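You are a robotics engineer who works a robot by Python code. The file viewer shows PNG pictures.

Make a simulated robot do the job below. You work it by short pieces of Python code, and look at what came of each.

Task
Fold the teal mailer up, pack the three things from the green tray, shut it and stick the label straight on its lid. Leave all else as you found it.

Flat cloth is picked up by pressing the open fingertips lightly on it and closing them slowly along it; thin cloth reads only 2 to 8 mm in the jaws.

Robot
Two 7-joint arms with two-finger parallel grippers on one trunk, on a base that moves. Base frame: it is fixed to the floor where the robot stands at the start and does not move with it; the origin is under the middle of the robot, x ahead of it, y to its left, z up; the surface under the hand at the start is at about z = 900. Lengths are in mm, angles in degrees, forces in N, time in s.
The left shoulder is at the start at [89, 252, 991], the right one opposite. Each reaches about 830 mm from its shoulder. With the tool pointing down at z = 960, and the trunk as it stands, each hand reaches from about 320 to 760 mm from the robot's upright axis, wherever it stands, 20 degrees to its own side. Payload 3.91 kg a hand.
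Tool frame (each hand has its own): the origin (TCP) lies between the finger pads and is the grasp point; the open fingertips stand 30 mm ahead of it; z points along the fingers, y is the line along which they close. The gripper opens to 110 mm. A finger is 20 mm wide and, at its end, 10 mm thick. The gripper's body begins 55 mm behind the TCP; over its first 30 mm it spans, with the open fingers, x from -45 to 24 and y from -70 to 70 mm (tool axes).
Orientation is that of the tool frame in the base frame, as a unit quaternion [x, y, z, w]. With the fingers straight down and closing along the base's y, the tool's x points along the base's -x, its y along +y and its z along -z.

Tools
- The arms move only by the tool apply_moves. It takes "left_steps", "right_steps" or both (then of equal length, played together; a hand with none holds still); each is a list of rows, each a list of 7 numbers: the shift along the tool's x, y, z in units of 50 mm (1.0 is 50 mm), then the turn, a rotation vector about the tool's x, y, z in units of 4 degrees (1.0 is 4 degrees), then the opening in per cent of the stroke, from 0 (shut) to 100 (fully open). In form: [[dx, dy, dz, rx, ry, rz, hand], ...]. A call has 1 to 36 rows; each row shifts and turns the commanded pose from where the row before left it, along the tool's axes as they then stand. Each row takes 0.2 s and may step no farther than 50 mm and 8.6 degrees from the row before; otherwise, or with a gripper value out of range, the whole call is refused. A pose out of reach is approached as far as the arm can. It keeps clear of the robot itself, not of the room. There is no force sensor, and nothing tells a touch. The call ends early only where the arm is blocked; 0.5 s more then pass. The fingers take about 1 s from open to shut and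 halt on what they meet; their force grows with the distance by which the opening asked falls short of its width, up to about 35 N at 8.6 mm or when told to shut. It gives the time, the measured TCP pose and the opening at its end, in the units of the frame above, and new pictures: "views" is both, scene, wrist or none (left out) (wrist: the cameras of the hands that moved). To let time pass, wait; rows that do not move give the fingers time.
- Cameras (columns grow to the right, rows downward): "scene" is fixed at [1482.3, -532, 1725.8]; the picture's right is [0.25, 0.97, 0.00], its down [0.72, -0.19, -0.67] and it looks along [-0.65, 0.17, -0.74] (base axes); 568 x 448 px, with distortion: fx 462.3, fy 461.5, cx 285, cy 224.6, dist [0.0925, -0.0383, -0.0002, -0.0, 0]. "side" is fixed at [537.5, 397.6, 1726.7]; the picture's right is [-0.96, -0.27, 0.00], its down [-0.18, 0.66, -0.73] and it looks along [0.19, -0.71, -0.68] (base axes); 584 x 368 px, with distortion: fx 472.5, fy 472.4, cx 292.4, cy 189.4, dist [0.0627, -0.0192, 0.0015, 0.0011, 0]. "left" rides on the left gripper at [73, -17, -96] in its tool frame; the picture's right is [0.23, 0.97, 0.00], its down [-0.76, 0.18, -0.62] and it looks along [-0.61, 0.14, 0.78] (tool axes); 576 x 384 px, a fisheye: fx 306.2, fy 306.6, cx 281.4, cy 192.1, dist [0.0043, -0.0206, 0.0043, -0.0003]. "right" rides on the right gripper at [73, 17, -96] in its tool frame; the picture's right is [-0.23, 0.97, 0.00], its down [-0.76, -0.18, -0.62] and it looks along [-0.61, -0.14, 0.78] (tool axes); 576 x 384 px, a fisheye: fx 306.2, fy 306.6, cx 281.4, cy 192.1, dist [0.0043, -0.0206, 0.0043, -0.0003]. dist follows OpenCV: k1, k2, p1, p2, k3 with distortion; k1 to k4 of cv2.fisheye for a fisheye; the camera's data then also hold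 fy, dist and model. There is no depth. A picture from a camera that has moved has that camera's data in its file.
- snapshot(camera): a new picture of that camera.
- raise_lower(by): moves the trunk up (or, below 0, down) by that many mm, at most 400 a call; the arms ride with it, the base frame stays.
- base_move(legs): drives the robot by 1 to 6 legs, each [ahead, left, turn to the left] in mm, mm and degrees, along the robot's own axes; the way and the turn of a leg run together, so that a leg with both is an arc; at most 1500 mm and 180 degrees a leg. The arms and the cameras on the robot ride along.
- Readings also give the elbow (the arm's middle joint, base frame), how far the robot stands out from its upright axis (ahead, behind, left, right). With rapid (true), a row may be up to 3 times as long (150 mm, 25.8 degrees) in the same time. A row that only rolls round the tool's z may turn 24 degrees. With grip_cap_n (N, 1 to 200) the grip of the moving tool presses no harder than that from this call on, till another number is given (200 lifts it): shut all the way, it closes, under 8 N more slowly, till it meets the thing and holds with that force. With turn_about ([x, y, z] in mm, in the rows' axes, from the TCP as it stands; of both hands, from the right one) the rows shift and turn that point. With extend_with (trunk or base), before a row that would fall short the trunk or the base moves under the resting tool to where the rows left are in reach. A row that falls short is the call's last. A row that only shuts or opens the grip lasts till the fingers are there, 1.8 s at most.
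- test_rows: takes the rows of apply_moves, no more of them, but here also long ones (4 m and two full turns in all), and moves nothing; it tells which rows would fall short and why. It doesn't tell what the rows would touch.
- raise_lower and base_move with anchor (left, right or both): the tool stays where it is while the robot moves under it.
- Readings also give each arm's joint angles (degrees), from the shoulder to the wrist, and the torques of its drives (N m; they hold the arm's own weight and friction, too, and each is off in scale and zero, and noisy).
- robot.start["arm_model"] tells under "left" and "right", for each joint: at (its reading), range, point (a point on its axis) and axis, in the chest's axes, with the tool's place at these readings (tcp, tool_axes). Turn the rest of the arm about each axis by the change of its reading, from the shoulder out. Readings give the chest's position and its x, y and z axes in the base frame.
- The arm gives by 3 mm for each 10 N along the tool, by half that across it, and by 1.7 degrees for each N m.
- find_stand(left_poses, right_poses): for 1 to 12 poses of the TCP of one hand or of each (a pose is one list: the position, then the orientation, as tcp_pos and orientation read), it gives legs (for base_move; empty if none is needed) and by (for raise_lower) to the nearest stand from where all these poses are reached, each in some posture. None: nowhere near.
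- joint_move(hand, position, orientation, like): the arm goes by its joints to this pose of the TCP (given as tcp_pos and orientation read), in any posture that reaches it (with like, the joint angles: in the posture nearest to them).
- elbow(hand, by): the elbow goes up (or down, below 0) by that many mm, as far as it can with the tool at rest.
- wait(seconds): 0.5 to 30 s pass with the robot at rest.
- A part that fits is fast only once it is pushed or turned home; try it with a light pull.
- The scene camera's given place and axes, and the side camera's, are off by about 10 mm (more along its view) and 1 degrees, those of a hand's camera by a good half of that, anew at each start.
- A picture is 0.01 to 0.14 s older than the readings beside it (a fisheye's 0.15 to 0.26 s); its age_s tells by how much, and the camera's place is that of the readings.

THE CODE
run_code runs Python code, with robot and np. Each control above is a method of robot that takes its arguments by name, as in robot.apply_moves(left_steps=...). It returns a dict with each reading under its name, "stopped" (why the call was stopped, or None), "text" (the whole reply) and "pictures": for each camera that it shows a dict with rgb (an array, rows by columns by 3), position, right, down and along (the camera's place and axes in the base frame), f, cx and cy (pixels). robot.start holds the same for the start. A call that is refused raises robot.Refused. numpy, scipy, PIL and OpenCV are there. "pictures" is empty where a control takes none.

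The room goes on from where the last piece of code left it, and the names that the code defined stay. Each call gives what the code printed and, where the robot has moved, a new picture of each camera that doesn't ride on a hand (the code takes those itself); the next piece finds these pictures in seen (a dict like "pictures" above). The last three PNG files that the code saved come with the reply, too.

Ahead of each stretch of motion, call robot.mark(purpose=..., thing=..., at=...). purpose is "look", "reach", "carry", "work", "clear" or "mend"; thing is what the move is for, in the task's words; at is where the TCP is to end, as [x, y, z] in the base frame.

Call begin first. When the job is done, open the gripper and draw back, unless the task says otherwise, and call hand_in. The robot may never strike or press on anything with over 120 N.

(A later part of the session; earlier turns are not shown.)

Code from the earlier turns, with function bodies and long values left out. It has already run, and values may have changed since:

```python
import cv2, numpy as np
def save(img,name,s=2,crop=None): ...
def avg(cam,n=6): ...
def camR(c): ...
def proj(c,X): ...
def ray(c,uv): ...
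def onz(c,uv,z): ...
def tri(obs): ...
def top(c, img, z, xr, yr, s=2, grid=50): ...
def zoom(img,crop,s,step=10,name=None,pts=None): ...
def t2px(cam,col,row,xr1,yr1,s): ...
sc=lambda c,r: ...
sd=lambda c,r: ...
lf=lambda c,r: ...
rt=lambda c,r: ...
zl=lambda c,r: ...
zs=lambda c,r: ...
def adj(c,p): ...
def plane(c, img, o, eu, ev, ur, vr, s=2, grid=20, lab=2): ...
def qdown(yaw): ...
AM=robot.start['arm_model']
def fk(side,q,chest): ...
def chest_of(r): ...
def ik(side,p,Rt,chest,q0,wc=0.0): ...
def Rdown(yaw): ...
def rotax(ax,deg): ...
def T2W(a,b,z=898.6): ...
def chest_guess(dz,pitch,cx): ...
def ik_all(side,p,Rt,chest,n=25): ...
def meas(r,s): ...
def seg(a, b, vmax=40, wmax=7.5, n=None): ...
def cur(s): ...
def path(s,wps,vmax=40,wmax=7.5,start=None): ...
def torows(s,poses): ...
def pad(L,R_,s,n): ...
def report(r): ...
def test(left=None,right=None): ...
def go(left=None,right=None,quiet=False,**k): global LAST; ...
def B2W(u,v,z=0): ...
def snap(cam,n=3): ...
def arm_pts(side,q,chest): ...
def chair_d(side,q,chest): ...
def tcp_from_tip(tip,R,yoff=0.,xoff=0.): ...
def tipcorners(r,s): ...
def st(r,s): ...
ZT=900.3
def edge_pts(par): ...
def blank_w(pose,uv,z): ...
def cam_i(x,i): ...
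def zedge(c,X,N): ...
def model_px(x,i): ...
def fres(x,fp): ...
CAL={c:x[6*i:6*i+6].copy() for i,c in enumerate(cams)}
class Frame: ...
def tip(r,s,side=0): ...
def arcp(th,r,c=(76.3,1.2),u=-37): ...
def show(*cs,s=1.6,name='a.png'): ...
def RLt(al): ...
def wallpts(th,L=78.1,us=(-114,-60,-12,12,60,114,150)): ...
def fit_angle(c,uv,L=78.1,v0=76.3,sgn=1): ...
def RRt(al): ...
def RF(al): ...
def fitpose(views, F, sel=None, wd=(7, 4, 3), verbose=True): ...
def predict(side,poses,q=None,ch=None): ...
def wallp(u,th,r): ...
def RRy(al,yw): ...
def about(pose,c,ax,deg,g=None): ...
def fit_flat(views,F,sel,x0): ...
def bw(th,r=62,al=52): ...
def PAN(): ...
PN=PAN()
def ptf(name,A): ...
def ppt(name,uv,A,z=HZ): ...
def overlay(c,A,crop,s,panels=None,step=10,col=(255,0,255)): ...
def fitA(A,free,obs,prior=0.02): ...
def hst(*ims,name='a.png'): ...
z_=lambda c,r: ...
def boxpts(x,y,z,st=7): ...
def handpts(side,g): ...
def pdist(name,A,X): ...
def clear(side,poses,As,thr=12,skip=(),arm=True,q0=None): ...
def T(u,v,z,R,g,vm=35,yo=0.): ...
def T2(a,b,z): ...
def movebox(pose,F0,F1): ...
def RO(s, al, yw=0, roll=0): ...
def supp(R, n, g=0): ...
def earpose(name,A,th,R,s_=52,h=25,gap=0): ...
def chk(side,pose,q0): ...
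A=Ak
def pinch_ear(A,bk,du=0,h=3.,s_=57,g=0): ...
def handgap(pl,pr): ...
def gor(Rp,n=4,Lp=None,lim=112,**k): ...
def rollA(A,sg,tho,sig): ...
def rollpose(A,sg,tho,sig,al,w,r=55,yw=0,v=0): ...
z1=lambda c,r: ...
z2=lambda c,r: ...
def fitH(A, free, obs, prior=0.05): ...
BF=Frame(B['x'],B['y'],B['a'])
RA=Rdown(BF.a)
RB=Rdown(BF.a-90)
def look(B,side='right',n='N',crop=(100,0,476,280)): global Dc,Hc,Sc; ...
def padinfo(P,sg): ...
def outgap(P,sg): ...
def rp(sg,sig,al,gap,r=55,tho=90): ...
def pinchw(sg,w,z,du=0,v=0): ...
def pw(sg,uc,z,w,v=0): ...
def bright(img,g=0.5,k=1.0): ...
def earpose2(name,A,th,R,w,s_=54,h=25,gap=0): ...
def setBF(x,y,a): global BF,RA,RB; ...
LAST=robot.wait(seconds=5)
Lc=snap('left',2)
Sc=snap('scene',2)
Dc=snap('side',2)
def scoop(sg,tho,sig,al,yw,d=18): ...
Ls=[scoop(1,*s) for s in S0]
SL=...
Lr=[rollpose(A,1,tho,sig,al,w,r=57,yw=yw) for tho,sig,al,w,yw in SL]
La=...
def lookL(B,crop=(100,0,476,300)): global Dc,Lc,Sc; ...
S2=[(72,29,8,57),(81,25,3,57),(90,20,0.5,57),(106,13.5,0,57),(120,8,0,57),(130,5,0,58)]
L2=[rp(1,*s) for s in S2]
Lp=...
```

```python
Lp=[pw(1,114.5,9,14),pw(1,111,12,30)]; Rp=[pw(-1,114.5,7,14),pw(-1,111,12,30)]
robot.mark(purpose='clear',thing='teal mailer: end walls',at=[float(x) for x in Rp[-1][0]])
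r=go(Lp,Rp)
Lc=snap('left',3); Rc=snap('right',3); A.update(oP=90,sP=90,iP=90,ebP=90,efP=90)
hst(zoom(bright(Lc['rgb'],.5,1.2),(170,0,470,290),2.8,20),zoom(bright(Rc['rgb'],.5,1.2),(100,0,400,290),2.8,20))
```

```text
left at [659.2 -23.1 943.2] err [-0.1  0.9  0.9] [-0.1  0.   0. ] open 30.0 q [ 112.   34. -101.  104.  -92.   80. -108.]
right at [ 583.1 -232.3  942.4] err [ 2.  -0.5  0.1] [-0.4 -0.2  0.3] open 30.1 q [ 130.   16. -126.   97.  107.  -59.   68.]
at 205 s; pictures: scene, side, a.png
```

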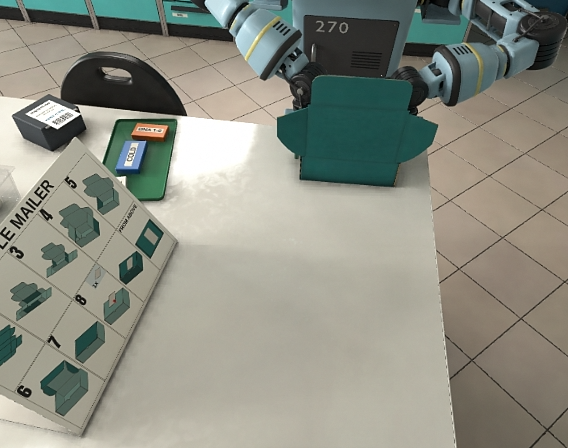

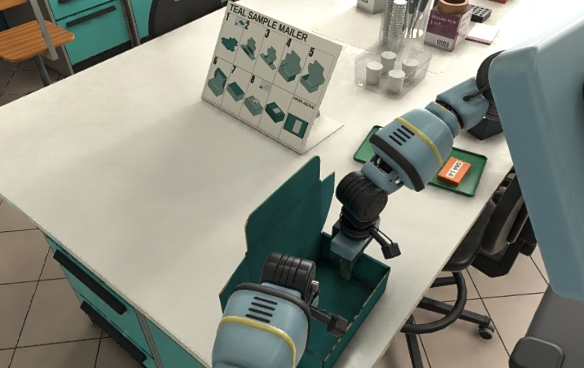

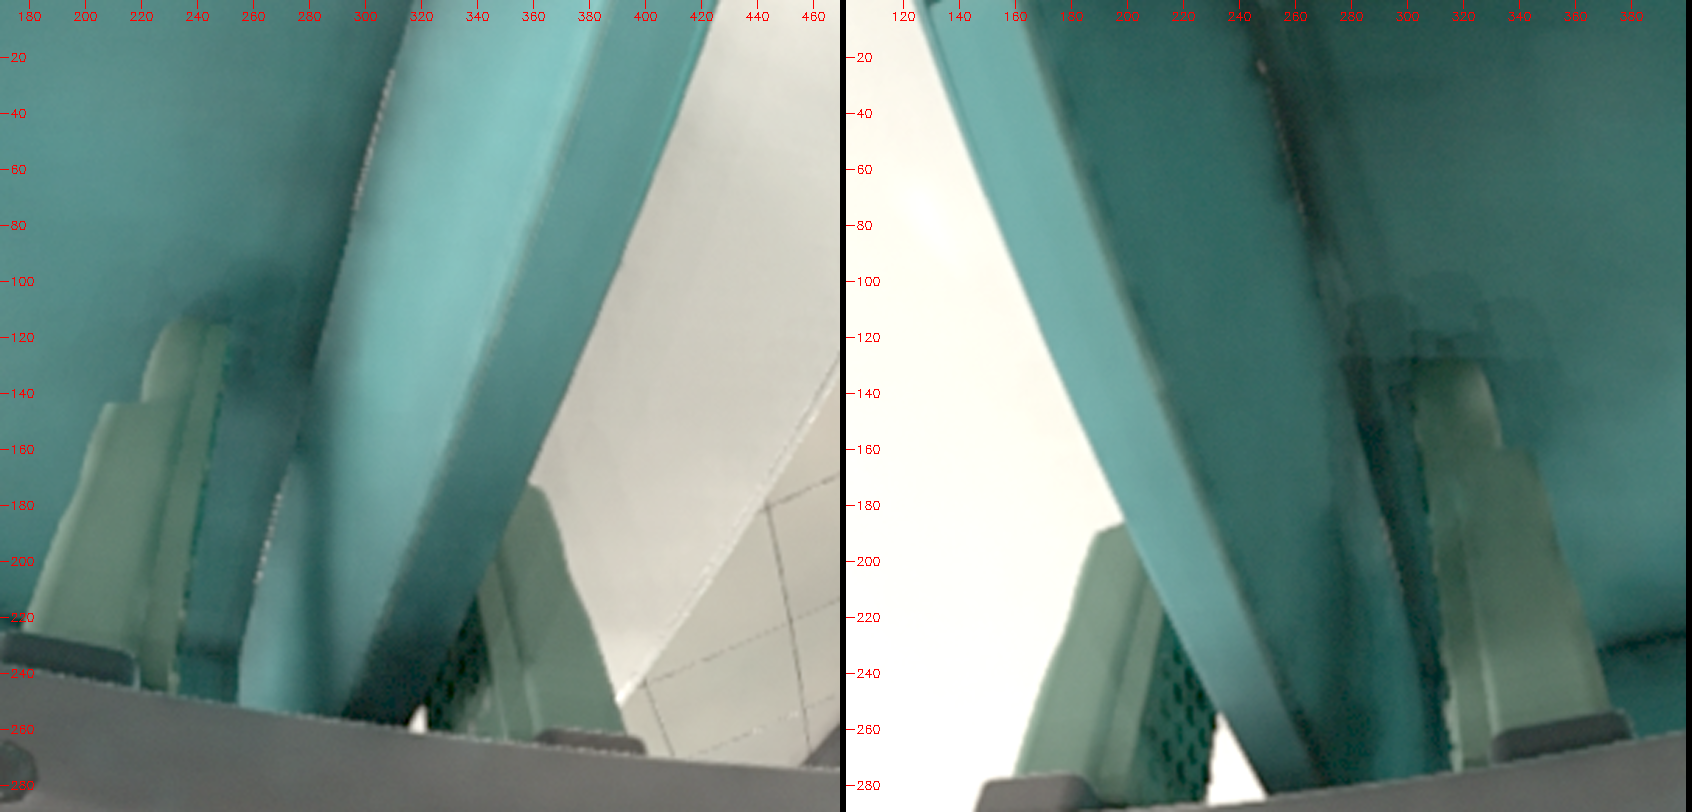

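```python
def seq(sg,s): return path(s,[pw(sg,113,52,30)+(42,),pw(sg,114.6,89,30)+(42,),pw(sg,114.6,92,0),pw(sg,114.6,86,0),pw(sg,114.6,80,0),pw(sg,114.6,75,0),pw(sg,114.6,70,0)])
Lp=seq(1,'left'); Rp=seq(-1,'right'); print(len(Lp),len(Rp))
clear('left',Lp,A,thr=8,skip=[('f',n) for n in PN]); clear('right',Rp,A,thr=8,skip=[('f',n) for n in PN])
robot.mark(purpose='work',thing='teal mailer: press the tops of the end walls down',at=[float(x) for x in Rp[-1][0]])
r=go(Lp,Rp); print(np.round(BF.b(tip(LAST,'left')),1),np.round(BF.b(tip(LAST,'right')),1))
Lc=snap('left',3); Rc=snap('right',3)
hst(zoom(bright(Lc['rgb'],.5,1.2),(170,0,470,290),2.8,20),zoom(bright(Rc['rgb'],.5,1.2),(100,0,400,290),2.8,20))
```

```text
7 7
left at [ 659.1  -20.7 1011.1] err [-1.5 -0.  10.8] [-0.4 -0.4  0. ] open 0.3 q [ 118.   35.  -97.  105.  -86.   85. -109.]
right at [ 580.  -234.  1010.1] err [0.2 1.1 9.8] [-0.1 -0.6  0.3] open 0.0 q [ 137.   19. -122.   99.  112.  -65.   66.]
[113.9   1.1  80.8] [-1.134e+02 -1.000e-01  7.980e+01]
at 207 s; pictures: scene, side, a.png
```

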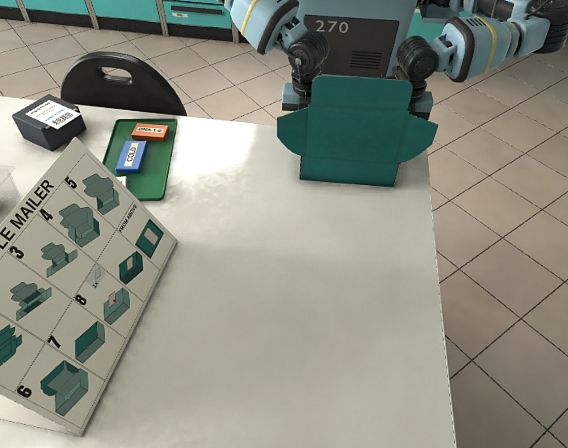

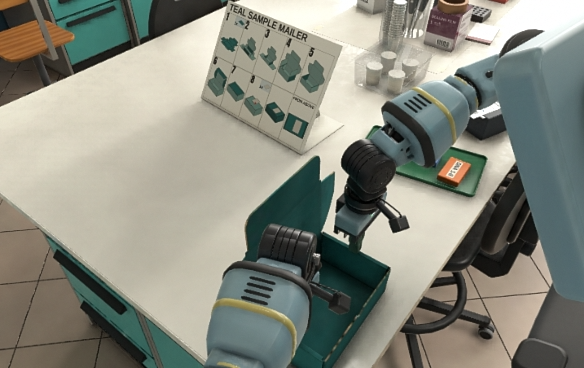

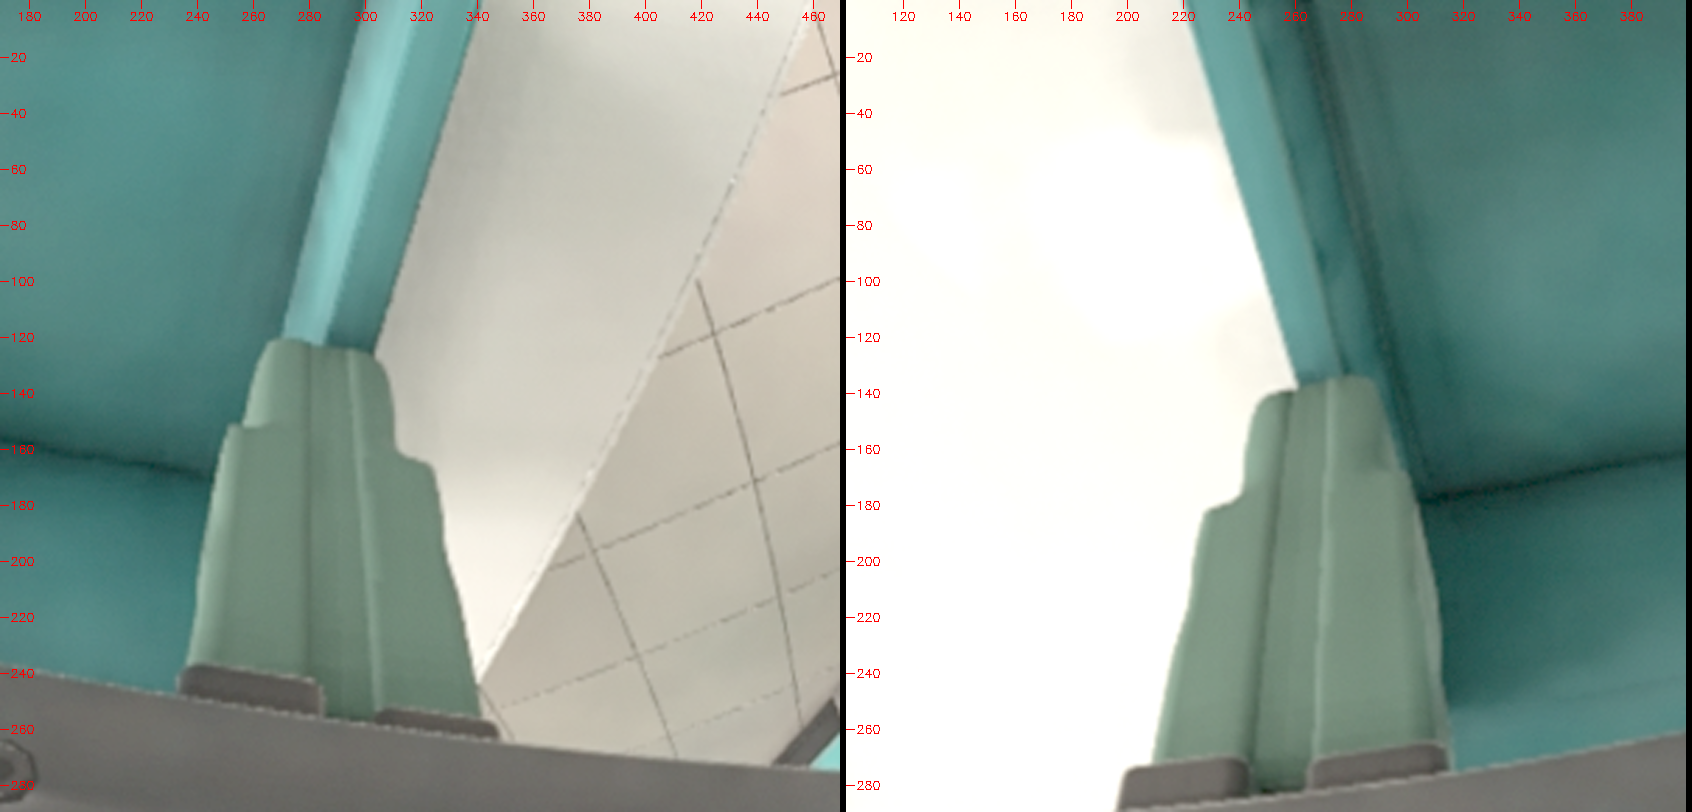

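```python
def calpic(c,cam):
    raw={k:v for k,v in c.items() if k!='rgb'}; o=adj(raw,CAL[cam]); o['rgb']=c['rgb']; o['raw']=raw; return o
S0c=calpic(robot.start['pictures']['scene'],'scene'); D0c=calpic(robot.start['pictures']['side'],'side')
Sc=snap('scene',8); Dc=snap('side',8)
hst(zoom(Sc['rgb'],(95,110,185,205),9),zoom(D0c['rgb'],(350,110,500,205),7))
hst(zoom(Sc['rgb'],(5,85,95,160),9),zoom(Dc['rgb'],(400,70,520,205),7),name='b.png')
print(robot.start['pictures'].keys())
```

```text
dict_keys(['scene', 'right', 'left', 'side'])
at 207 s; pictures: a.png, b.png
```

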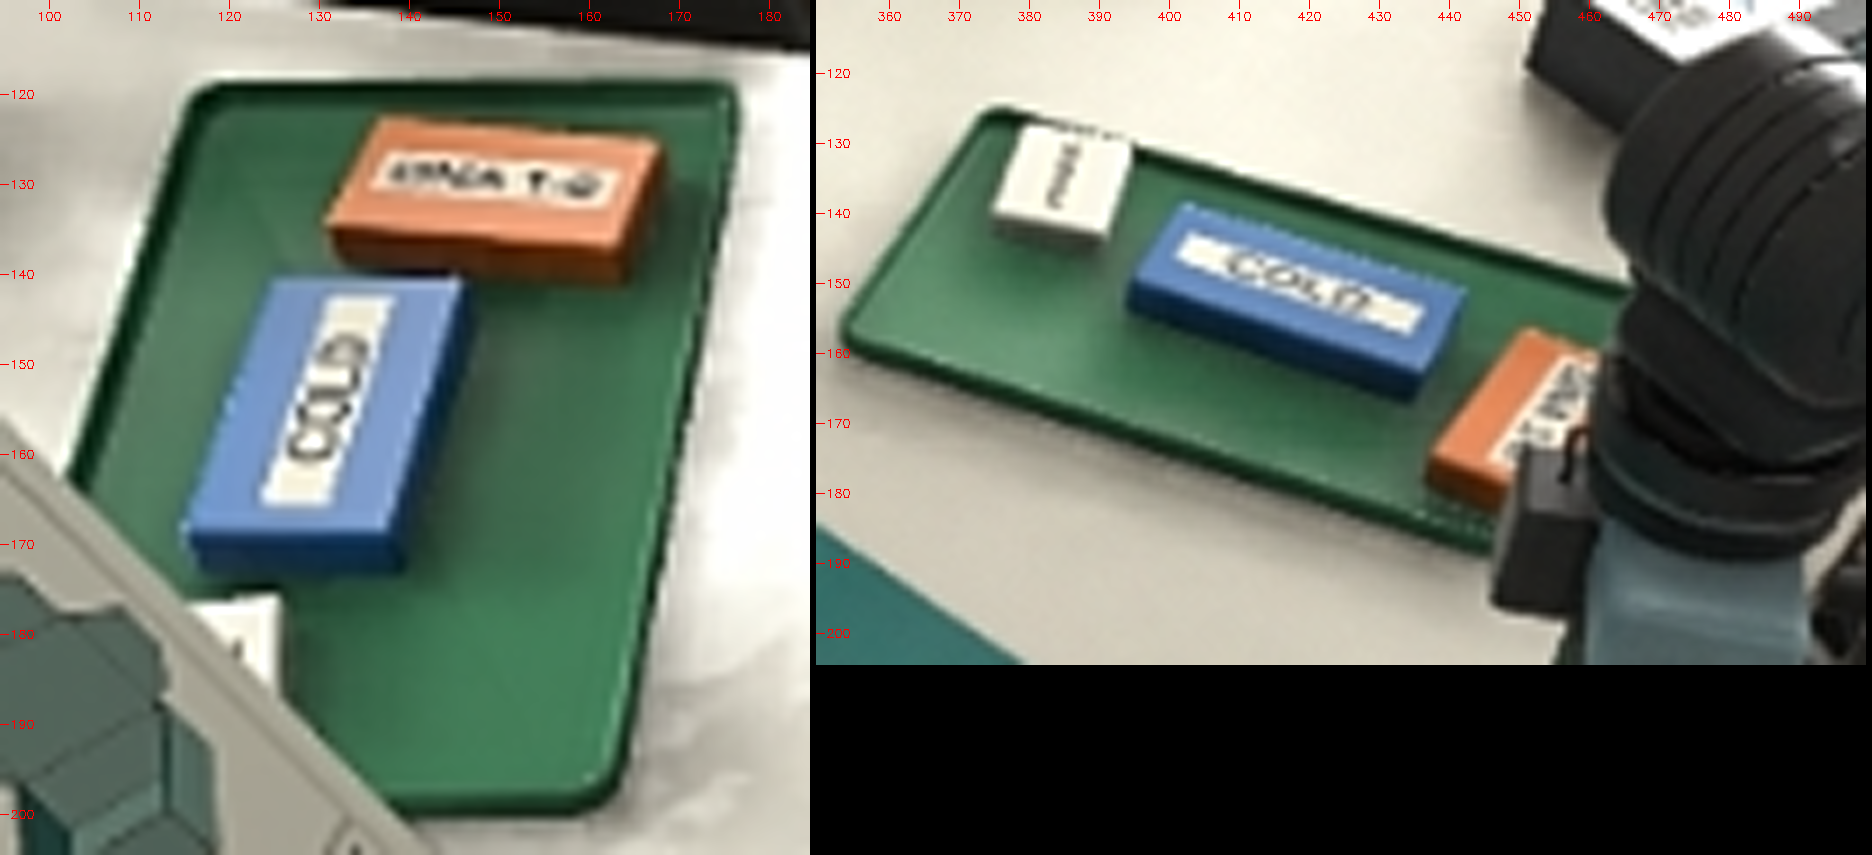

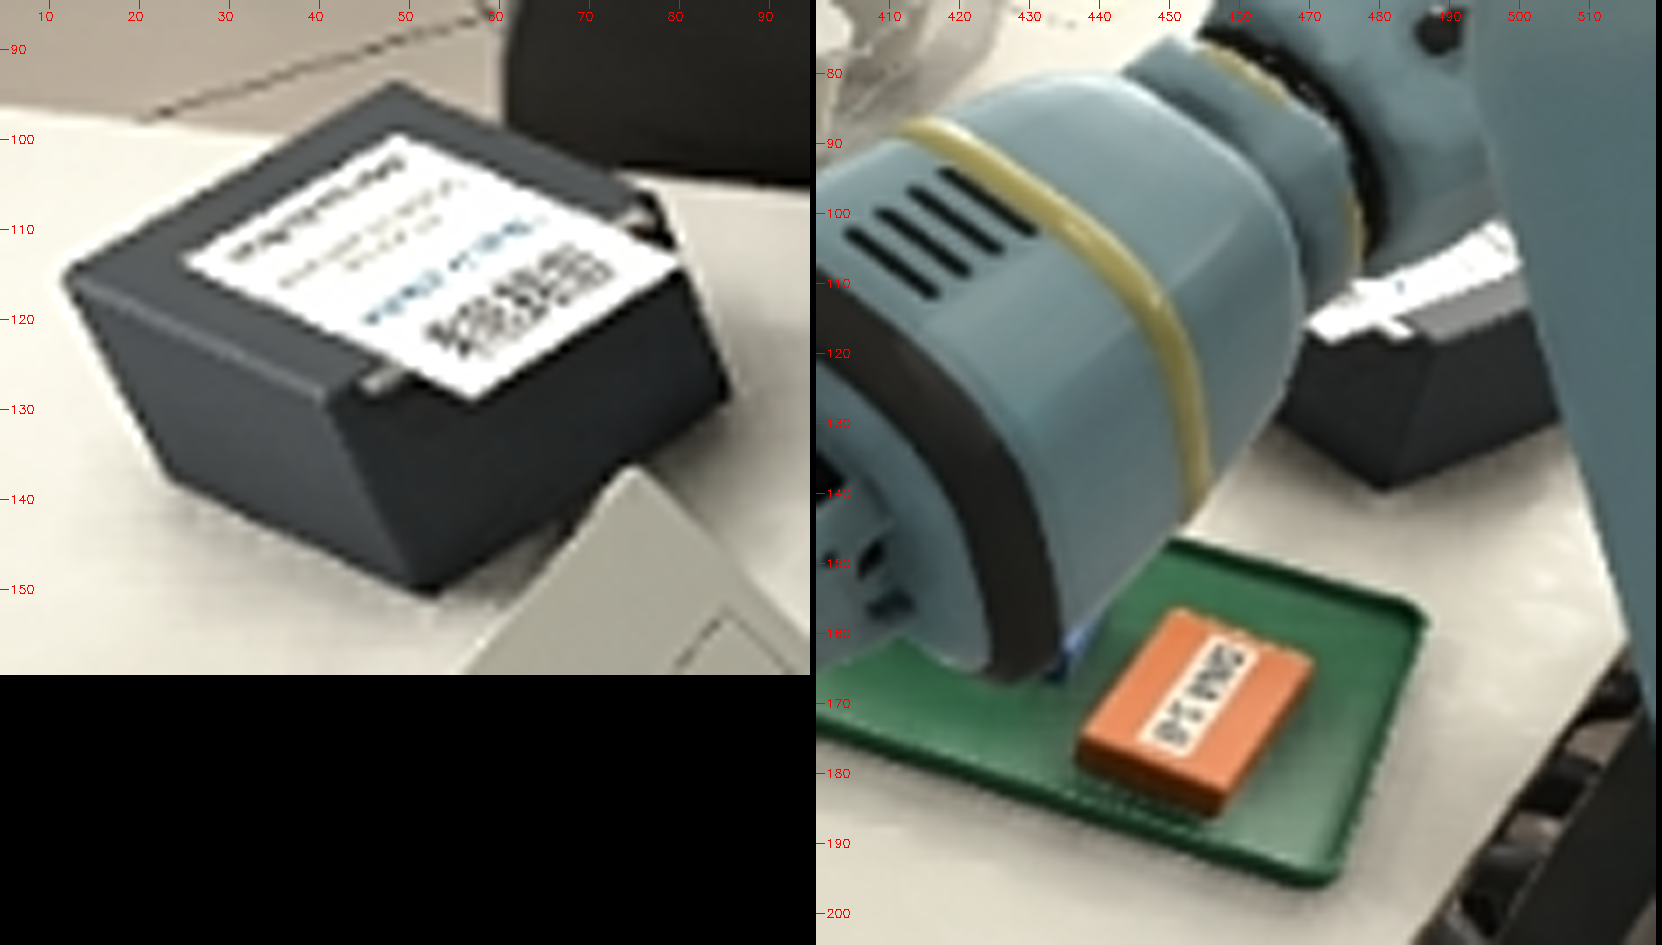

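```python
ob={'orange':[((136.7,122.5),(470.6,163.4)),((168.3,125.1),(457.5,182.2)),((163.5,136.9),(436.6,175.1)),((130.6,134.6),(451.1,156.2))],
    'blue':[((124.8,140.6),(442.6,150.6)),((145.9,140.2),(436.1,162.9)),((137.6,168.9),(393.9,149.5)),((114.6,168.5),(401.5,138.5))],
    'white':[((125.4,175.5),(391.1,142.5))]}
TH={}
for k,v in ob.items():
    X=[]
    for a,b in v:
        x,e=tri([(Sc,a),(Dc,b)]); X.append(x); print(k,np.round(x,1),np.round(e,1))
    TH[k]=np.array(X)
TH['white']=onz(Dc,np.array([(394.8,129.6),(391.1,142.5),(374.6,139.1),(379.8,127.2)]),TH['white'][0,2])
def rect(X):
    c=X.mean(0); e1=(X[1]-X[0]+X[2]-X[3])/2; e2=(X[3]-X[0]+X[2]-X[1])/2
    return np.round(c,1),round(np.linalg.norm(e1[:2]),1),round(np.degrees(np.arctan2(e1[1],e1[0])),1),round(np.linalg.norm(e2[:2]),1),round(np.degrees(np.arctan2(e2[1],e2[0])),1)
for k in TH: print(k,rect(TH[k]))
# dispenser
x,e=tri([(Sc,(85.9,128.7)),(Dc,(480.8,139.8))]); print('disp foot',x,e)
x,e=tri([(Sc,(77.3,106.2)),(Dc,(487.5,118.5))]); print('disp top',x,e)
x,e=tri([(Sc,(80.5,113.6)),(Dc,(473.3,118.8))]); print('label corner',x,e)
L=onz(Sc,np.array([(48.7,99.5),(80.5,113.6),(56.9,128.9),(24.8,113.6)]),x[2]); print(np.round(L,1),rect(L))
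Dt=onz(Sc,np.array([(48.6,93.5),(77.3,106.2),(40.6,128.7),(11.6,114.8)]),x[2]); print(np.round(Dt,1),rect(Dt))
print(np.round(onz(Sc,np.array([(23.4,137.6),(52.3,150.9),(85.9,128.7)]),ZT),1))
tr=onz(Dc,np.array([(373,124.5),(487,155),(473,196),(352.5,158)]),ZT+10); print(np.round(tr),rect(tr))
print(np.round(onz(Sc,np.array([(116,118.5),(177,118.5),(163,199)]),ZT+10)))
```

```text
orange [ 344.3 -648.9  922.1] [0.2 0.2]
orange [ 374.8 -566.   921.7] [0.2 0.2]
orange [ 424.8 -582.8  920.4] [1.2 1.2]
orange [ 393.1 -667.9  920.5] [0.3 0.3]
blue [ 416.1 -684.   921.4] [1. 1.]
blue [ 429.1 -629.4  921.4] [0.6 0.6]
blue [ 540.8 -656.6  921.6] [0.8 0.8]
blue [ 526.3 -711.3  921.5] [0.8 0.8]
white [ 552.5 -688.3  917.9] [0.6 0.6]
orange (array([ 384.2, -616.4,  921.2]), np.float64(89.6), np.float64(69.7), np.float64(52.5), np.float64(-19.9))
blue (array([ 478.1, -670.3,  921.5]), np.float64(56.4), np.float64(75.9), np.float64(114.2), np.float64(-13.8))
white (array([ 572.9, -721.5,  917.9]), np.float64(61.5), np.float64(85.8), np.float64(44.3), np.float64(-2.3))
disp foot [ 312.93985467 -788.33292763  901.811967  ] [0.8378133947090766, 0.8378133947093724]
disp top [ 315.05408782 -786.88966867  975.09552261] [0.17795803345407918, 0.17795803345415653]
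label corner [ 350.76637023 -778.12482012  974.25825952] [0.5537952658158071, 0.5537952658158102]
[[ 266.9 -859.7  974.3]
 [ 349.9 -778.5  974.3]
 [ 404.6 -833.1  974.3]
 [ 320.7 -913.6  974.3]] (array([ 335.5, -846.2,  974.3]), np.float64(116.2), np.float64(44.1), np.float64(76.7), np.float64(-45.0))
[[ 237.4 -861.5  974.3]
 [ 314.  -787.1  974.3]
 [ 395.3 -871.3  974.3]
 [ 319.3 -944.5  974.3]] (array([ 316.5, -866.1,  974.3]), np.float64(106.2), np.float64(44.1), np.float64(116.8), np.float64(-45.7))
[[ 317.3 -946.   900.3]
 [ 391.8 -870.3  900.3]
 [ 312.1 -788.2  900.3]]
[[ 613. -771.  910.]
 [ 300. -712.  910.]
 [ 335. -538.  910.]
 [ 644. -604.  910.]] (array([ 473. , -656.3,  910.3]), np.float64(317.1), np.float64(168.7), np.float64(173.8), np.float64(79.1))
[[ 296. -705.  910.]
 [ 334. -540.  910.]
 [ 650. -606.  910.]]
at 207 s; pictures: none, as the robot has not moved
```

```python
print({s:np.round(AM[s]['range']).tolist() for s in AM if s in ('left','right')})
b1,e=tri([(Sc,(77.5,137)),(D0c,(343,42))]); print(b1,e)
b2,e=tri([(Sc,(178,242)),(D0c,(305,153))]); print(b2,e)
b3=onz(D0c,np.array([(344,125),(201,99)]),ZT); print(b3)
board=np.vstack([np.linspace(b2+(b3[1]-b2)*t,b1+(b3[1]-b2)*t,12) for t in np.linspace(0,1,12)]+[np.linspace(b2,b3[0],8),np.linspace(b1,b3[0],10)])
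def boardgap(P,side='right'):
    X=np.vstack(list(handpts(side,P[2]).values()))[::4]@P[1].T+P[0]; return round(np.linalg.norm(X[:,None]-board[None],axis=2).min())
PK={'blue':((478.1,-670.3),-14.0,56.4),'orange':((384.2,-616.4),-110.1,52.5),'white':((572.9,-721.5),-93.3,44.3)}
def W(x,y,z,R,g,vm=45): return (tcp_from_tip([x,y,z],R),R,g,vm)
def info(side,Ps,q0=None,every=2):
    qs=predict(side,Ps,q0); ch=chest_of(LAST); rg=np.array(AM[side]['range'])
    for i in list(range(0,len(Ps)-1,every))+[len(Ps)-1]:
        q=qs[i]; print(i,np.round(q).astype(int),'margin',round(np.minimum(q-rg[:,0],rg[:,1]-q).min()),('chair %d board %d'%(chair_d(side,q,ch),boardgap(Ps[i]))) if side=='right' else '')
    return qs
(x,y),yw,wd=PK['blue']; Rb=Rdown(yw)
Rp=path('right',[T(-122,2,108,RB,10,30),W(520,-480,1015,Rdown(-17),70),W(x+3,y+10,975,Rb,84),W(x,y,945,Rb,84,30)])
qs=info('right',Rp+[W(x,y,907,Rb,84)[:3]]); clear('right',Rp,A,thr=10)
for k in ('orange','white'):
    (x,y),yw,wd=PK[k]; Ps=path('right',[W(x,y,990,Rdown(yw),80),W(x,y,907,Rdown(yw),80)]); print(k); info('right',Ps,every=30)
```

```text
{'left': [[-66.0, 170.0], [-23.0, 147.0], [-147.0, 147.0], [2.0, 144.0], [-164.0, 164.0], [-115.0, 115.0], [-172.0, 172.0]], 'right': [[-66.0, 170.0], [-23.0, 147.0], [-147.0, 147.0], [2.0, 144.0], [-164.0, 164.0], [-115.0, 115.0], [-172.0, 172.0]]}
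[ 716.27381779 -719.85188944 1170.4245034 ] [5.447374404627666, 5.447374404627706]
[ 777.58674559 -591.36387387  901.18951515] [7.700636172806655, 7.700636172807012]
[[ 696.02381804 -760.02689181  900.3       ]
 [1157.11498681 -774.96469862  900.3       ]]
0 [ 138   20 -122   99  114  -67   65] margin 25 chair 335 board 392
2 [ 140   26 -122  100  114  -69   60] margin 25 chair 327 board 368
4 [ 141   37 -125  101  112  -72   49] margin 22 chair 304 board 315
6 [ 142   45 -127   97  110  -75   37] margin 20 chair 279 board 267
8 [ 142   51 -129   90  109  -77   24] margin 18 chair 256 board 229
10 [ 139   55 -130   80  109  -77   11] margin 17 chair 230 board 206
12 [ 134   55 -130   66  111  -77   -4] margin 17 chair 207 board 190
14 [ 130   55 -130   64  111  -74   -6] margin 17 chair 190 board 189
15 [ 125   54 -130   63  112  -70   -7] margin 17 chair 170 board 187
0 [('f+', 'oN', 10), ('f+', 'sN', 9), ('f+', 'iN', 9), ('f-', 'oN', 10), ('f-', 'sN', 10)]
orange
0 [ 138   24 -125  102  112  -64   71] margin 22 chair 327 board 373
13 [ 150   69 -153   94  103  -64  103] margin -6 chair 136 board 287
white
0 [ 136   24 -125   97  112  -65   67] margin 22 chair 325 board 356
12 [ 110   30 -137   16  138  -78   51] margin 10 chair 199 board 74
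at 207 s; pictures: none, as the robot has not moved
```

```python
(x,y),yw,wd=PK['blue']; Rb=Rdown(yw)
Rp=path('right',[T(-118,2,112,RB,10,42),W(530,-450,1020,Rdown(-17),70),W(x+4,y+14,990,Rb,84),W(x,y,958,Rb,84,32)])
Lp=path('left',[T(118,2,112,RB,0,42),T(200,0,180,rotax([0,0,1],40)@RB,20,30),T(255,-15,245,RA,40,25)])
print(len(Rp),len(Lp)); clear('left',Lp[1:],A,thr=15); info('left',Lp,every=4)
robot.mark(purpose='reach',thing='blue cold pack in the green tray',at=[float(a) for a in Rp[-1][0]])
r=go(Lp,Rp); print(round(chair_d('right',r['right_joint angles'],chest_of(r))))
Rc=snap('right',2)
def ovp(c,polys,crop,s,g=1):
    o=zoom(c['rgb'] if g==1 else bright(c['rgb'],g),crop,s,20)
    for X in polys:
        X=np.array(X); pts=np.vstack([np.linspace(X[i],X[(i+1)%len(X)],8) for i in range(len(X))]); p=(proj(c,pts)-crop[:2]+.5)*s
        cv2.polylines(o,[p.astype(np.int32)],True,(255,0,255),1,cv2.LINE_AA)
    return o
hst(ovp(Rc,list(TH.values()),(0,0,576,330),2.6))
```

```text
14 15
0 [ 118   35  -96  105  -84   87 -110] margin 28 
4 [124  41 -95 105 -79  92 -95] margin 23 
8 [130  47 -94 104 -75  96 -74] margin 19 
12 [134  49 -95  99 -73 100 -52] margin 15 
14 [137  50 -96  96 -72 102 -41] margin 13 
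left at [ 723.4  106.6 1176.2] err [-0.8  1.2  0.9] [-0.3 -0.2 -0.1] open 40.2 q [136.  50. -95.  97. -72. 102. -40.]
right at [ 479.  -670.8  987.8] err [ 0.9 -0.5 -0.2] [0.3 0.2 0.1] open 84.1 q [ 125.   57. -120.   64.  105.  -79.   -5.]
186
at 211 s; pictures: scene, side, a.png
```

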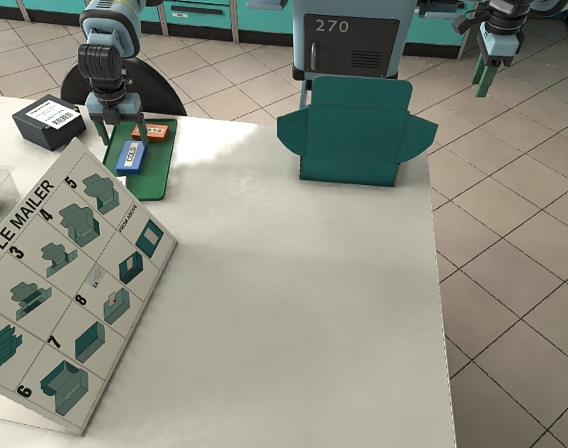

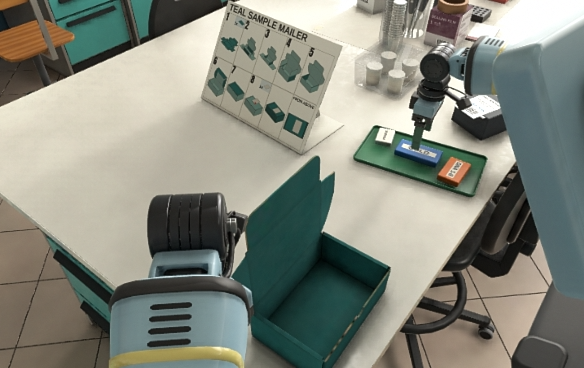

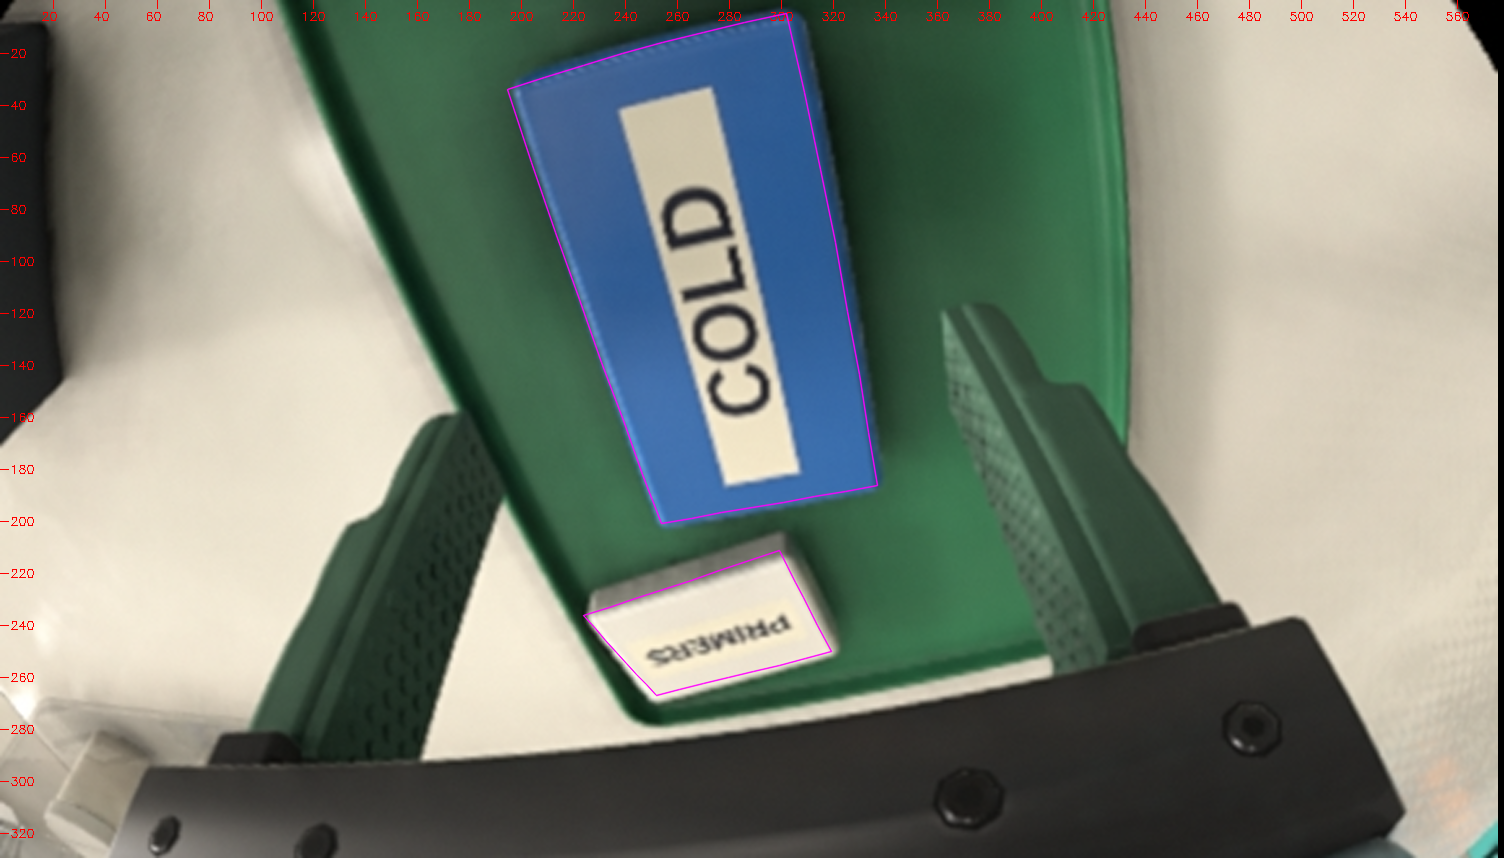

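```python
Dlab=snap('side',10); Slab=snap('scene',10)
Xb=onz(Rc,np.array([(196,30.5),(309,3),(339,187),(254,202)]),921.5); print(rect(Xb))
Xw=onz(Rc,np.array([(225,236),(300,211),(322,251),(252,270)]),918); print(rect(Xw))
for z in (900,902,904): print(z,np.round(onz(Rc,np.array([(228,227),(301,205)]),z),1).tolist())
print(np.round(Xw,1))
c=Xb.mean(0); yw=rect(Xb)[4]; Rb=Rdown(yw); print(c,yw)
Rp=path('right',[W(c[0],c[1],930,Rb,80,30),W(c[0],c[1],906.5,Rb,74,14)])
robot.mark(purpose='reach',thing='blue cold pack in the green tray',at=[float(a) for a in Rp[-1][0]])
r=go(None,Rp+[(Rp[-1][0],Rb,40)],grip_cap_n=18); print(np.round(tip(r,'right'),1),round(chair_d('right',r['right_joint angles'],chest_of(r))),r['right_joint torques'])
Rc=snap('right',1); hst(zoom(Rc['rgb'],(0,0,576,330),1.8,20),zoom(Dlab['rgb'],(440,80,520,150),9))
```

```text
(array([ 478.5, -668.8,  921.5]), np.float64(58.3), np.float64(75.3), np.float64(116.2), np.float64(-14.7))
(array([ 574.3, -721.2,  918. ]), np.float64(63.1), np.float64(86.6), np.float64(47.4), np.float64(-3.4))
900 [[555.9, -755.3, 900.0], [561.8, -691.1, 900.0]]
902 [[554.4, -753.9, 902.0], [560.2, -690.4, 902.0]]
904 [[552.8, -752.6, 904.0], [558.6, -689.8, 904.0]]
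[[ 549.2 -751.   918. ]
 [ 552.1 -688.5  918. ]
 [ 600.2 -690.8  918. ]
 [ 595.7 -754.3  918. ]]
[ 478.4831499  -668.83569508  921.5       ] -14.7
left at [ 723.4  106.6 1176. ] err [-0.8  1.2  0.7] [-0.3 -0.2 -0.1] open 40.2 q [138.  50. -97.  97. -71. 102. -41.]
right at [ 478.9 -669.8  934.9] err [ 0.4 -1.  -1.6] [-0.  -0.2  0.2] open 57.6 q [ 122.   56. -123.   64.  107.  -72.   -4.]
[ 479.  -669.8  904.9] 161 [15.98, -2.02, 6.53, -1.85, -0.09, 0.02, 0.05]
at 213 s; pictures: scene, side, a.png
```

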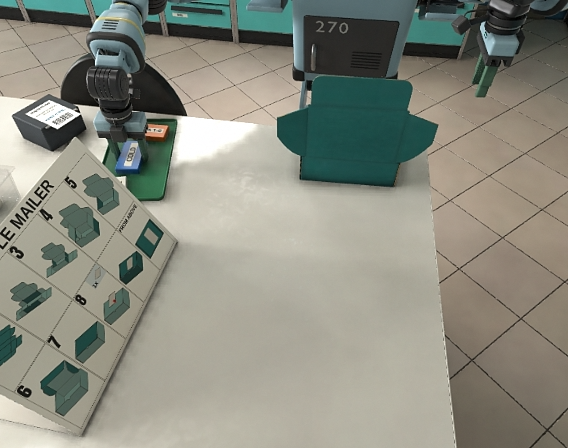

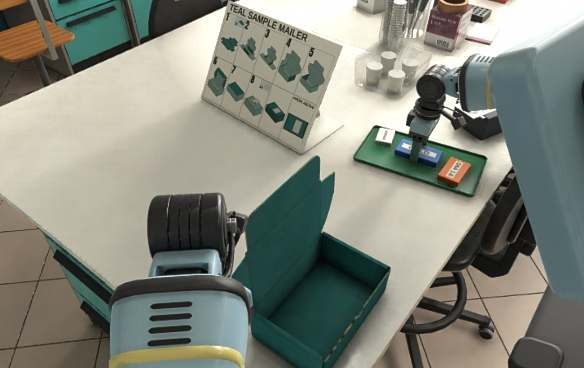

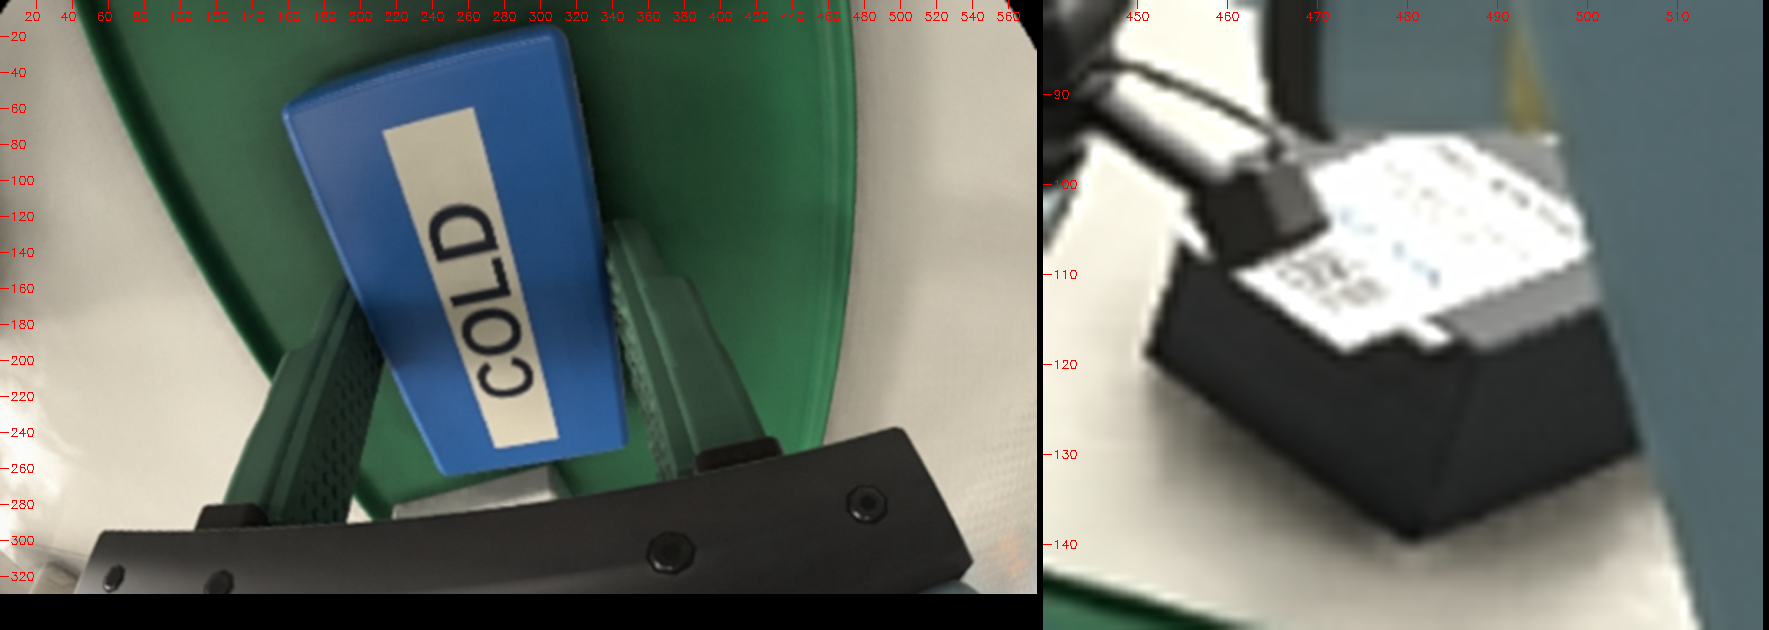

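```python
p0=cur('right'); t0=p0[0]+p0[1][:,2]*30
Rp=path('right',[W(t0[0],t0[1]+2,945,Rb,40,20),W(t0[0]+8,t0[1]+45,1000,Rb,40,38),T(-230,0,122,RB,40,48),T(-20,-3,118,RB,40,48),T(45,-5,100,RB,40,35),T(59,-5,60,RB,40,25),T(59,-5,18,RB,40,22),T(59,-5,3.5,RB,40,8)])
clear('right',Rp,A,thr=10,skip=[('f','base')]); info('right',Rp,every=5); print(min(handgap(cur('left'),P) for P in Rp[-8:]))
robot.mark(purpose='carry',thing='blue cold pack into the mailer',at=[float(a) for a in Rp[-1][0]])
r=go(None,Rp); print(np.round(BF.b(tip(r,'right')),1),r['right_joint torques'])
Rc=snap('right',1); hst(zoom(bright(Rc['rgb'],.7),(0,0,576,330),1.8,20),overlay(Rc,A,(0,0,576,330),1.4,step=0,panels=['base','front','back','iP','iN']))
```

```text
22 [('body', 'oP', 9), ('body', 'sP', 9), ('body', 'iP', 9)]
0 [ 125   57 -123   65  107  -74   -4] margin 24 chair 172 board 188
5 [ 138   56 -122   91  105  -81   24] margin 25 chair 237 board 228
10 [ 138   33 -116  103  110  -75   60] margin 31 chair 309 board 359
15 [ 132    2 -111   82  115  -75   71] margin 25 chair 356 board 483
20 [ 123   -8 -116   73  110  -68   72] margin 15 chair 358 board 489
22 [ 121   -8 -117   72  110  -67   72] margin 15 chair 357 board 485
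69
left at [ 723.   106.7 1175.8] err [-1.2  1.3  0.5] [-0.3 -0.2 -0.1] open 40.2 q [138.  50. -97.  97. -71. 101. -41.]
right at [646.2 -75.1 934.6] err [ 0.5 -0.6  0.8] [ 0.2 -0.2  0.3] open 57.4 q [ 120.   -8. -116.   72.  108.  -68.   72.]
[58.7 -5.7  4.3] [16.68, 1.83, 6.21, -1.56, 0.0, 0.17, 0.02]
at 218 s; pictures: scene, side, a.png
```

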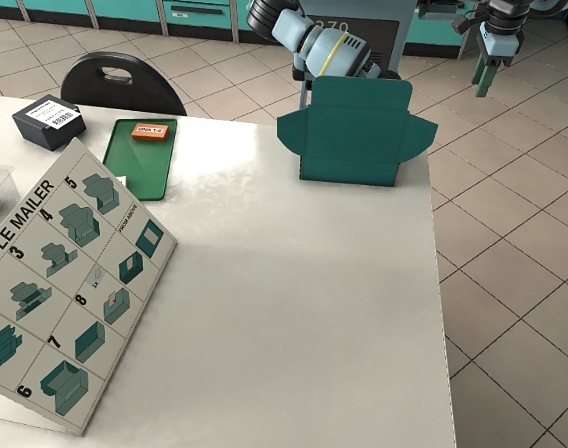

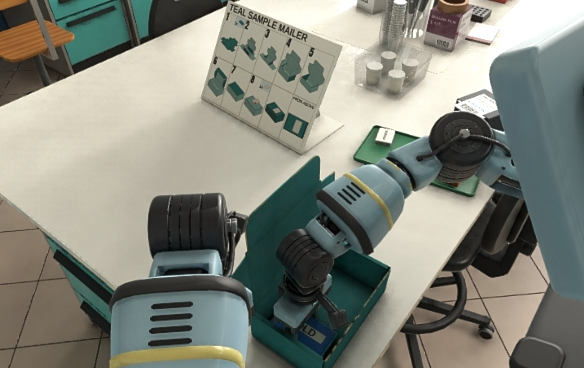

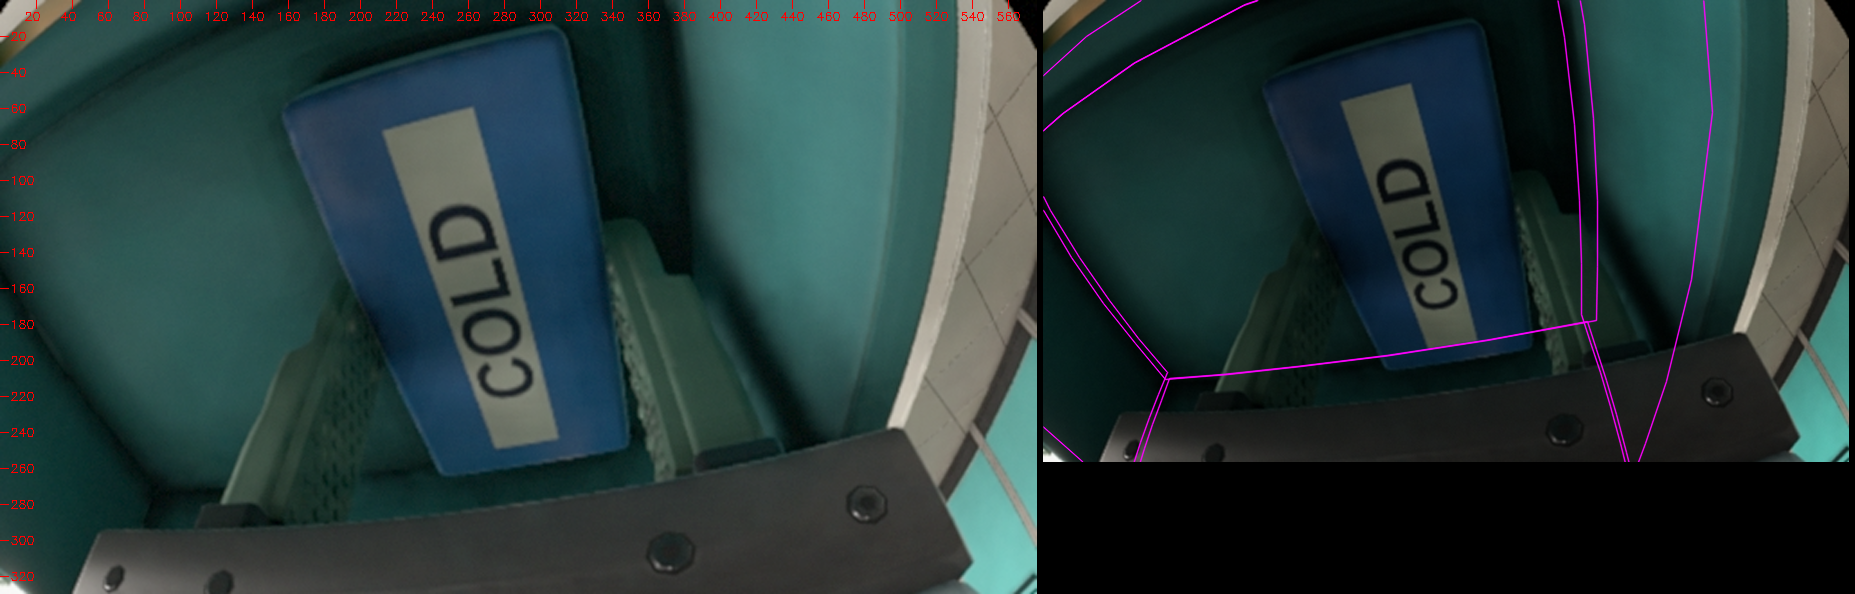

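```python
def lean(R,deg): return rotax(R[:,1],-deg)@R      # top of the hand leans towards tool +x
Rw=lean(Rdown(-93.4),15); print(np.round(-Rw[:,2],2),np.round(Rw[:,0],2))
p0=cur('right'); cw=np.array([574.3,-721.2])
Ro=[(p0[0],p0[1],65)]+path('right',[T(58,-5,40,RB,65,36),T(45,-3,102,RB,65,42)],start=(p0[0],p0[1],65))
Rp=path('right',[T(-90,5,118,rotax([0,0,1],-14)@RB,62,48),W(560,-560,1015,lean(Rdown(-75),11),62,48),W(cw[0]-1,cw[1]+25,975,Rw,62,42),W(cw[0],cw[1]+8,943,Rw,60,35)],start=Ro[-1])
clear('right',Ro+Rp,A,thr=9,skip=[('f','base')]); info('right',Ro+Rp+[W(cw[0],cw[1],908.5,Rw,58)[:3]],every=4)
```

```text
[0.02 0.26 0.97] [ 0.06  0.96 -0.26]
0 [('f+', 'efP', 7), ('f+', 'ebP', 7), ('f+', 'sP', 5), ('f+', 'iP', 4), ('body', 'sP', 9)]
1 [('f+', 'efP', 7), ('f+', 'ebP', 7), ('f+', 'sP', 4), ('f+', 'iP', 4)]
2 [('f+', 'efP', 8), ('f+', 'ebP', 8), ('f+', 'sP', 5), ('f+', 'iP', 5)]
0 [ 120   -8 -116   72  108  -68   72] margin 15 chair 356 board 485
4 [ 130   -3 -110   76  114  -75   71] margin 20 chair 360 board 497
8 [ 137   23 -117   98  111  -73   84] margin 30 chair 329 board 389
12 [ 140   39 -125   95  105  -74   85] margin 22 chair 294 board 263
16 [ 137   44 -130   75  102  -73   82] margin 17 chair 262 board 152
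20 [ 121   35 -129   38  107  -72   72] margin 18 chair 229 board 84
22 [ 111   30 -126   22  110  -70   63] margin 20 chair 208 board 77
at 218 s; pictures: none, as the robot has not moved
```

```python
rt=test(None,Ro+Rp+[W(cw[0],cw[1],925,Rw,58)[:3],W(cw[0],cw[1],908,Rw,58)[:3]])
```

```text
every row is in reach
at 218 s; pictures: scene, side
```

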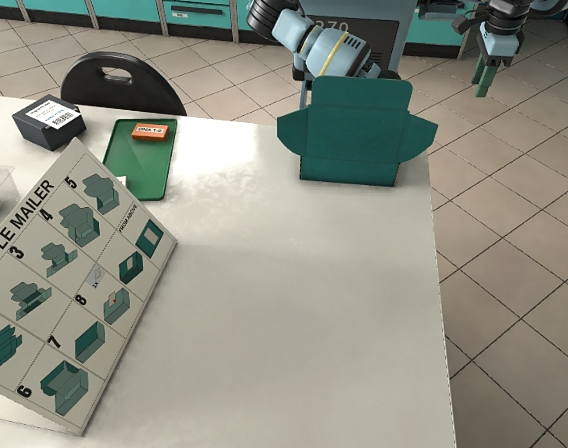

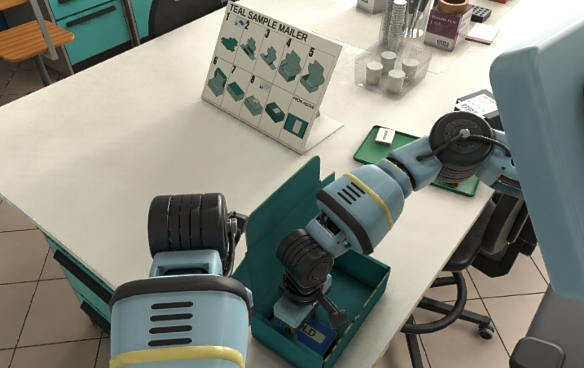

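```python
robot.mark(purpose='clear',thing='blue cold pack',at=[float(a) for a in Ro[-1][0]])
go(None,Ro,quiet=True)
robot.mark(purpose='reach',thing='white primers box in the green tray',at=[float(a) for a in Rp[-1][0]])
r=go(None,Rp); print(r['chest position'])
Rc=snap('right',2); Dc=snap('side',3)
hst(ovp(Rc,[Xw,np.c_[Xw[:,:2],np.full(4,903)]],(100,0,476,300),3),zoom(Dc['rgb'],(240,210,400,368),4.5))
```

```text
left at [ 723.6  105.6 1175.5] err [-0.6  0.2  0.2] [-0.3 -0.2 -0.1] open 40.2 q [138.  50. -97.  97. -71. 101. -41.]
right at [ 574.6 -706.6  971.6] err [-0.2 -1.2 -0.4] [ 0.1 -0.2  0.1] open 60.4 q [ 115.   35. -117.   32.   99.  -74.   68.]
[195.4, 15.2, 1198.0]
at 224 s; pictures: scene, side, a.png
```

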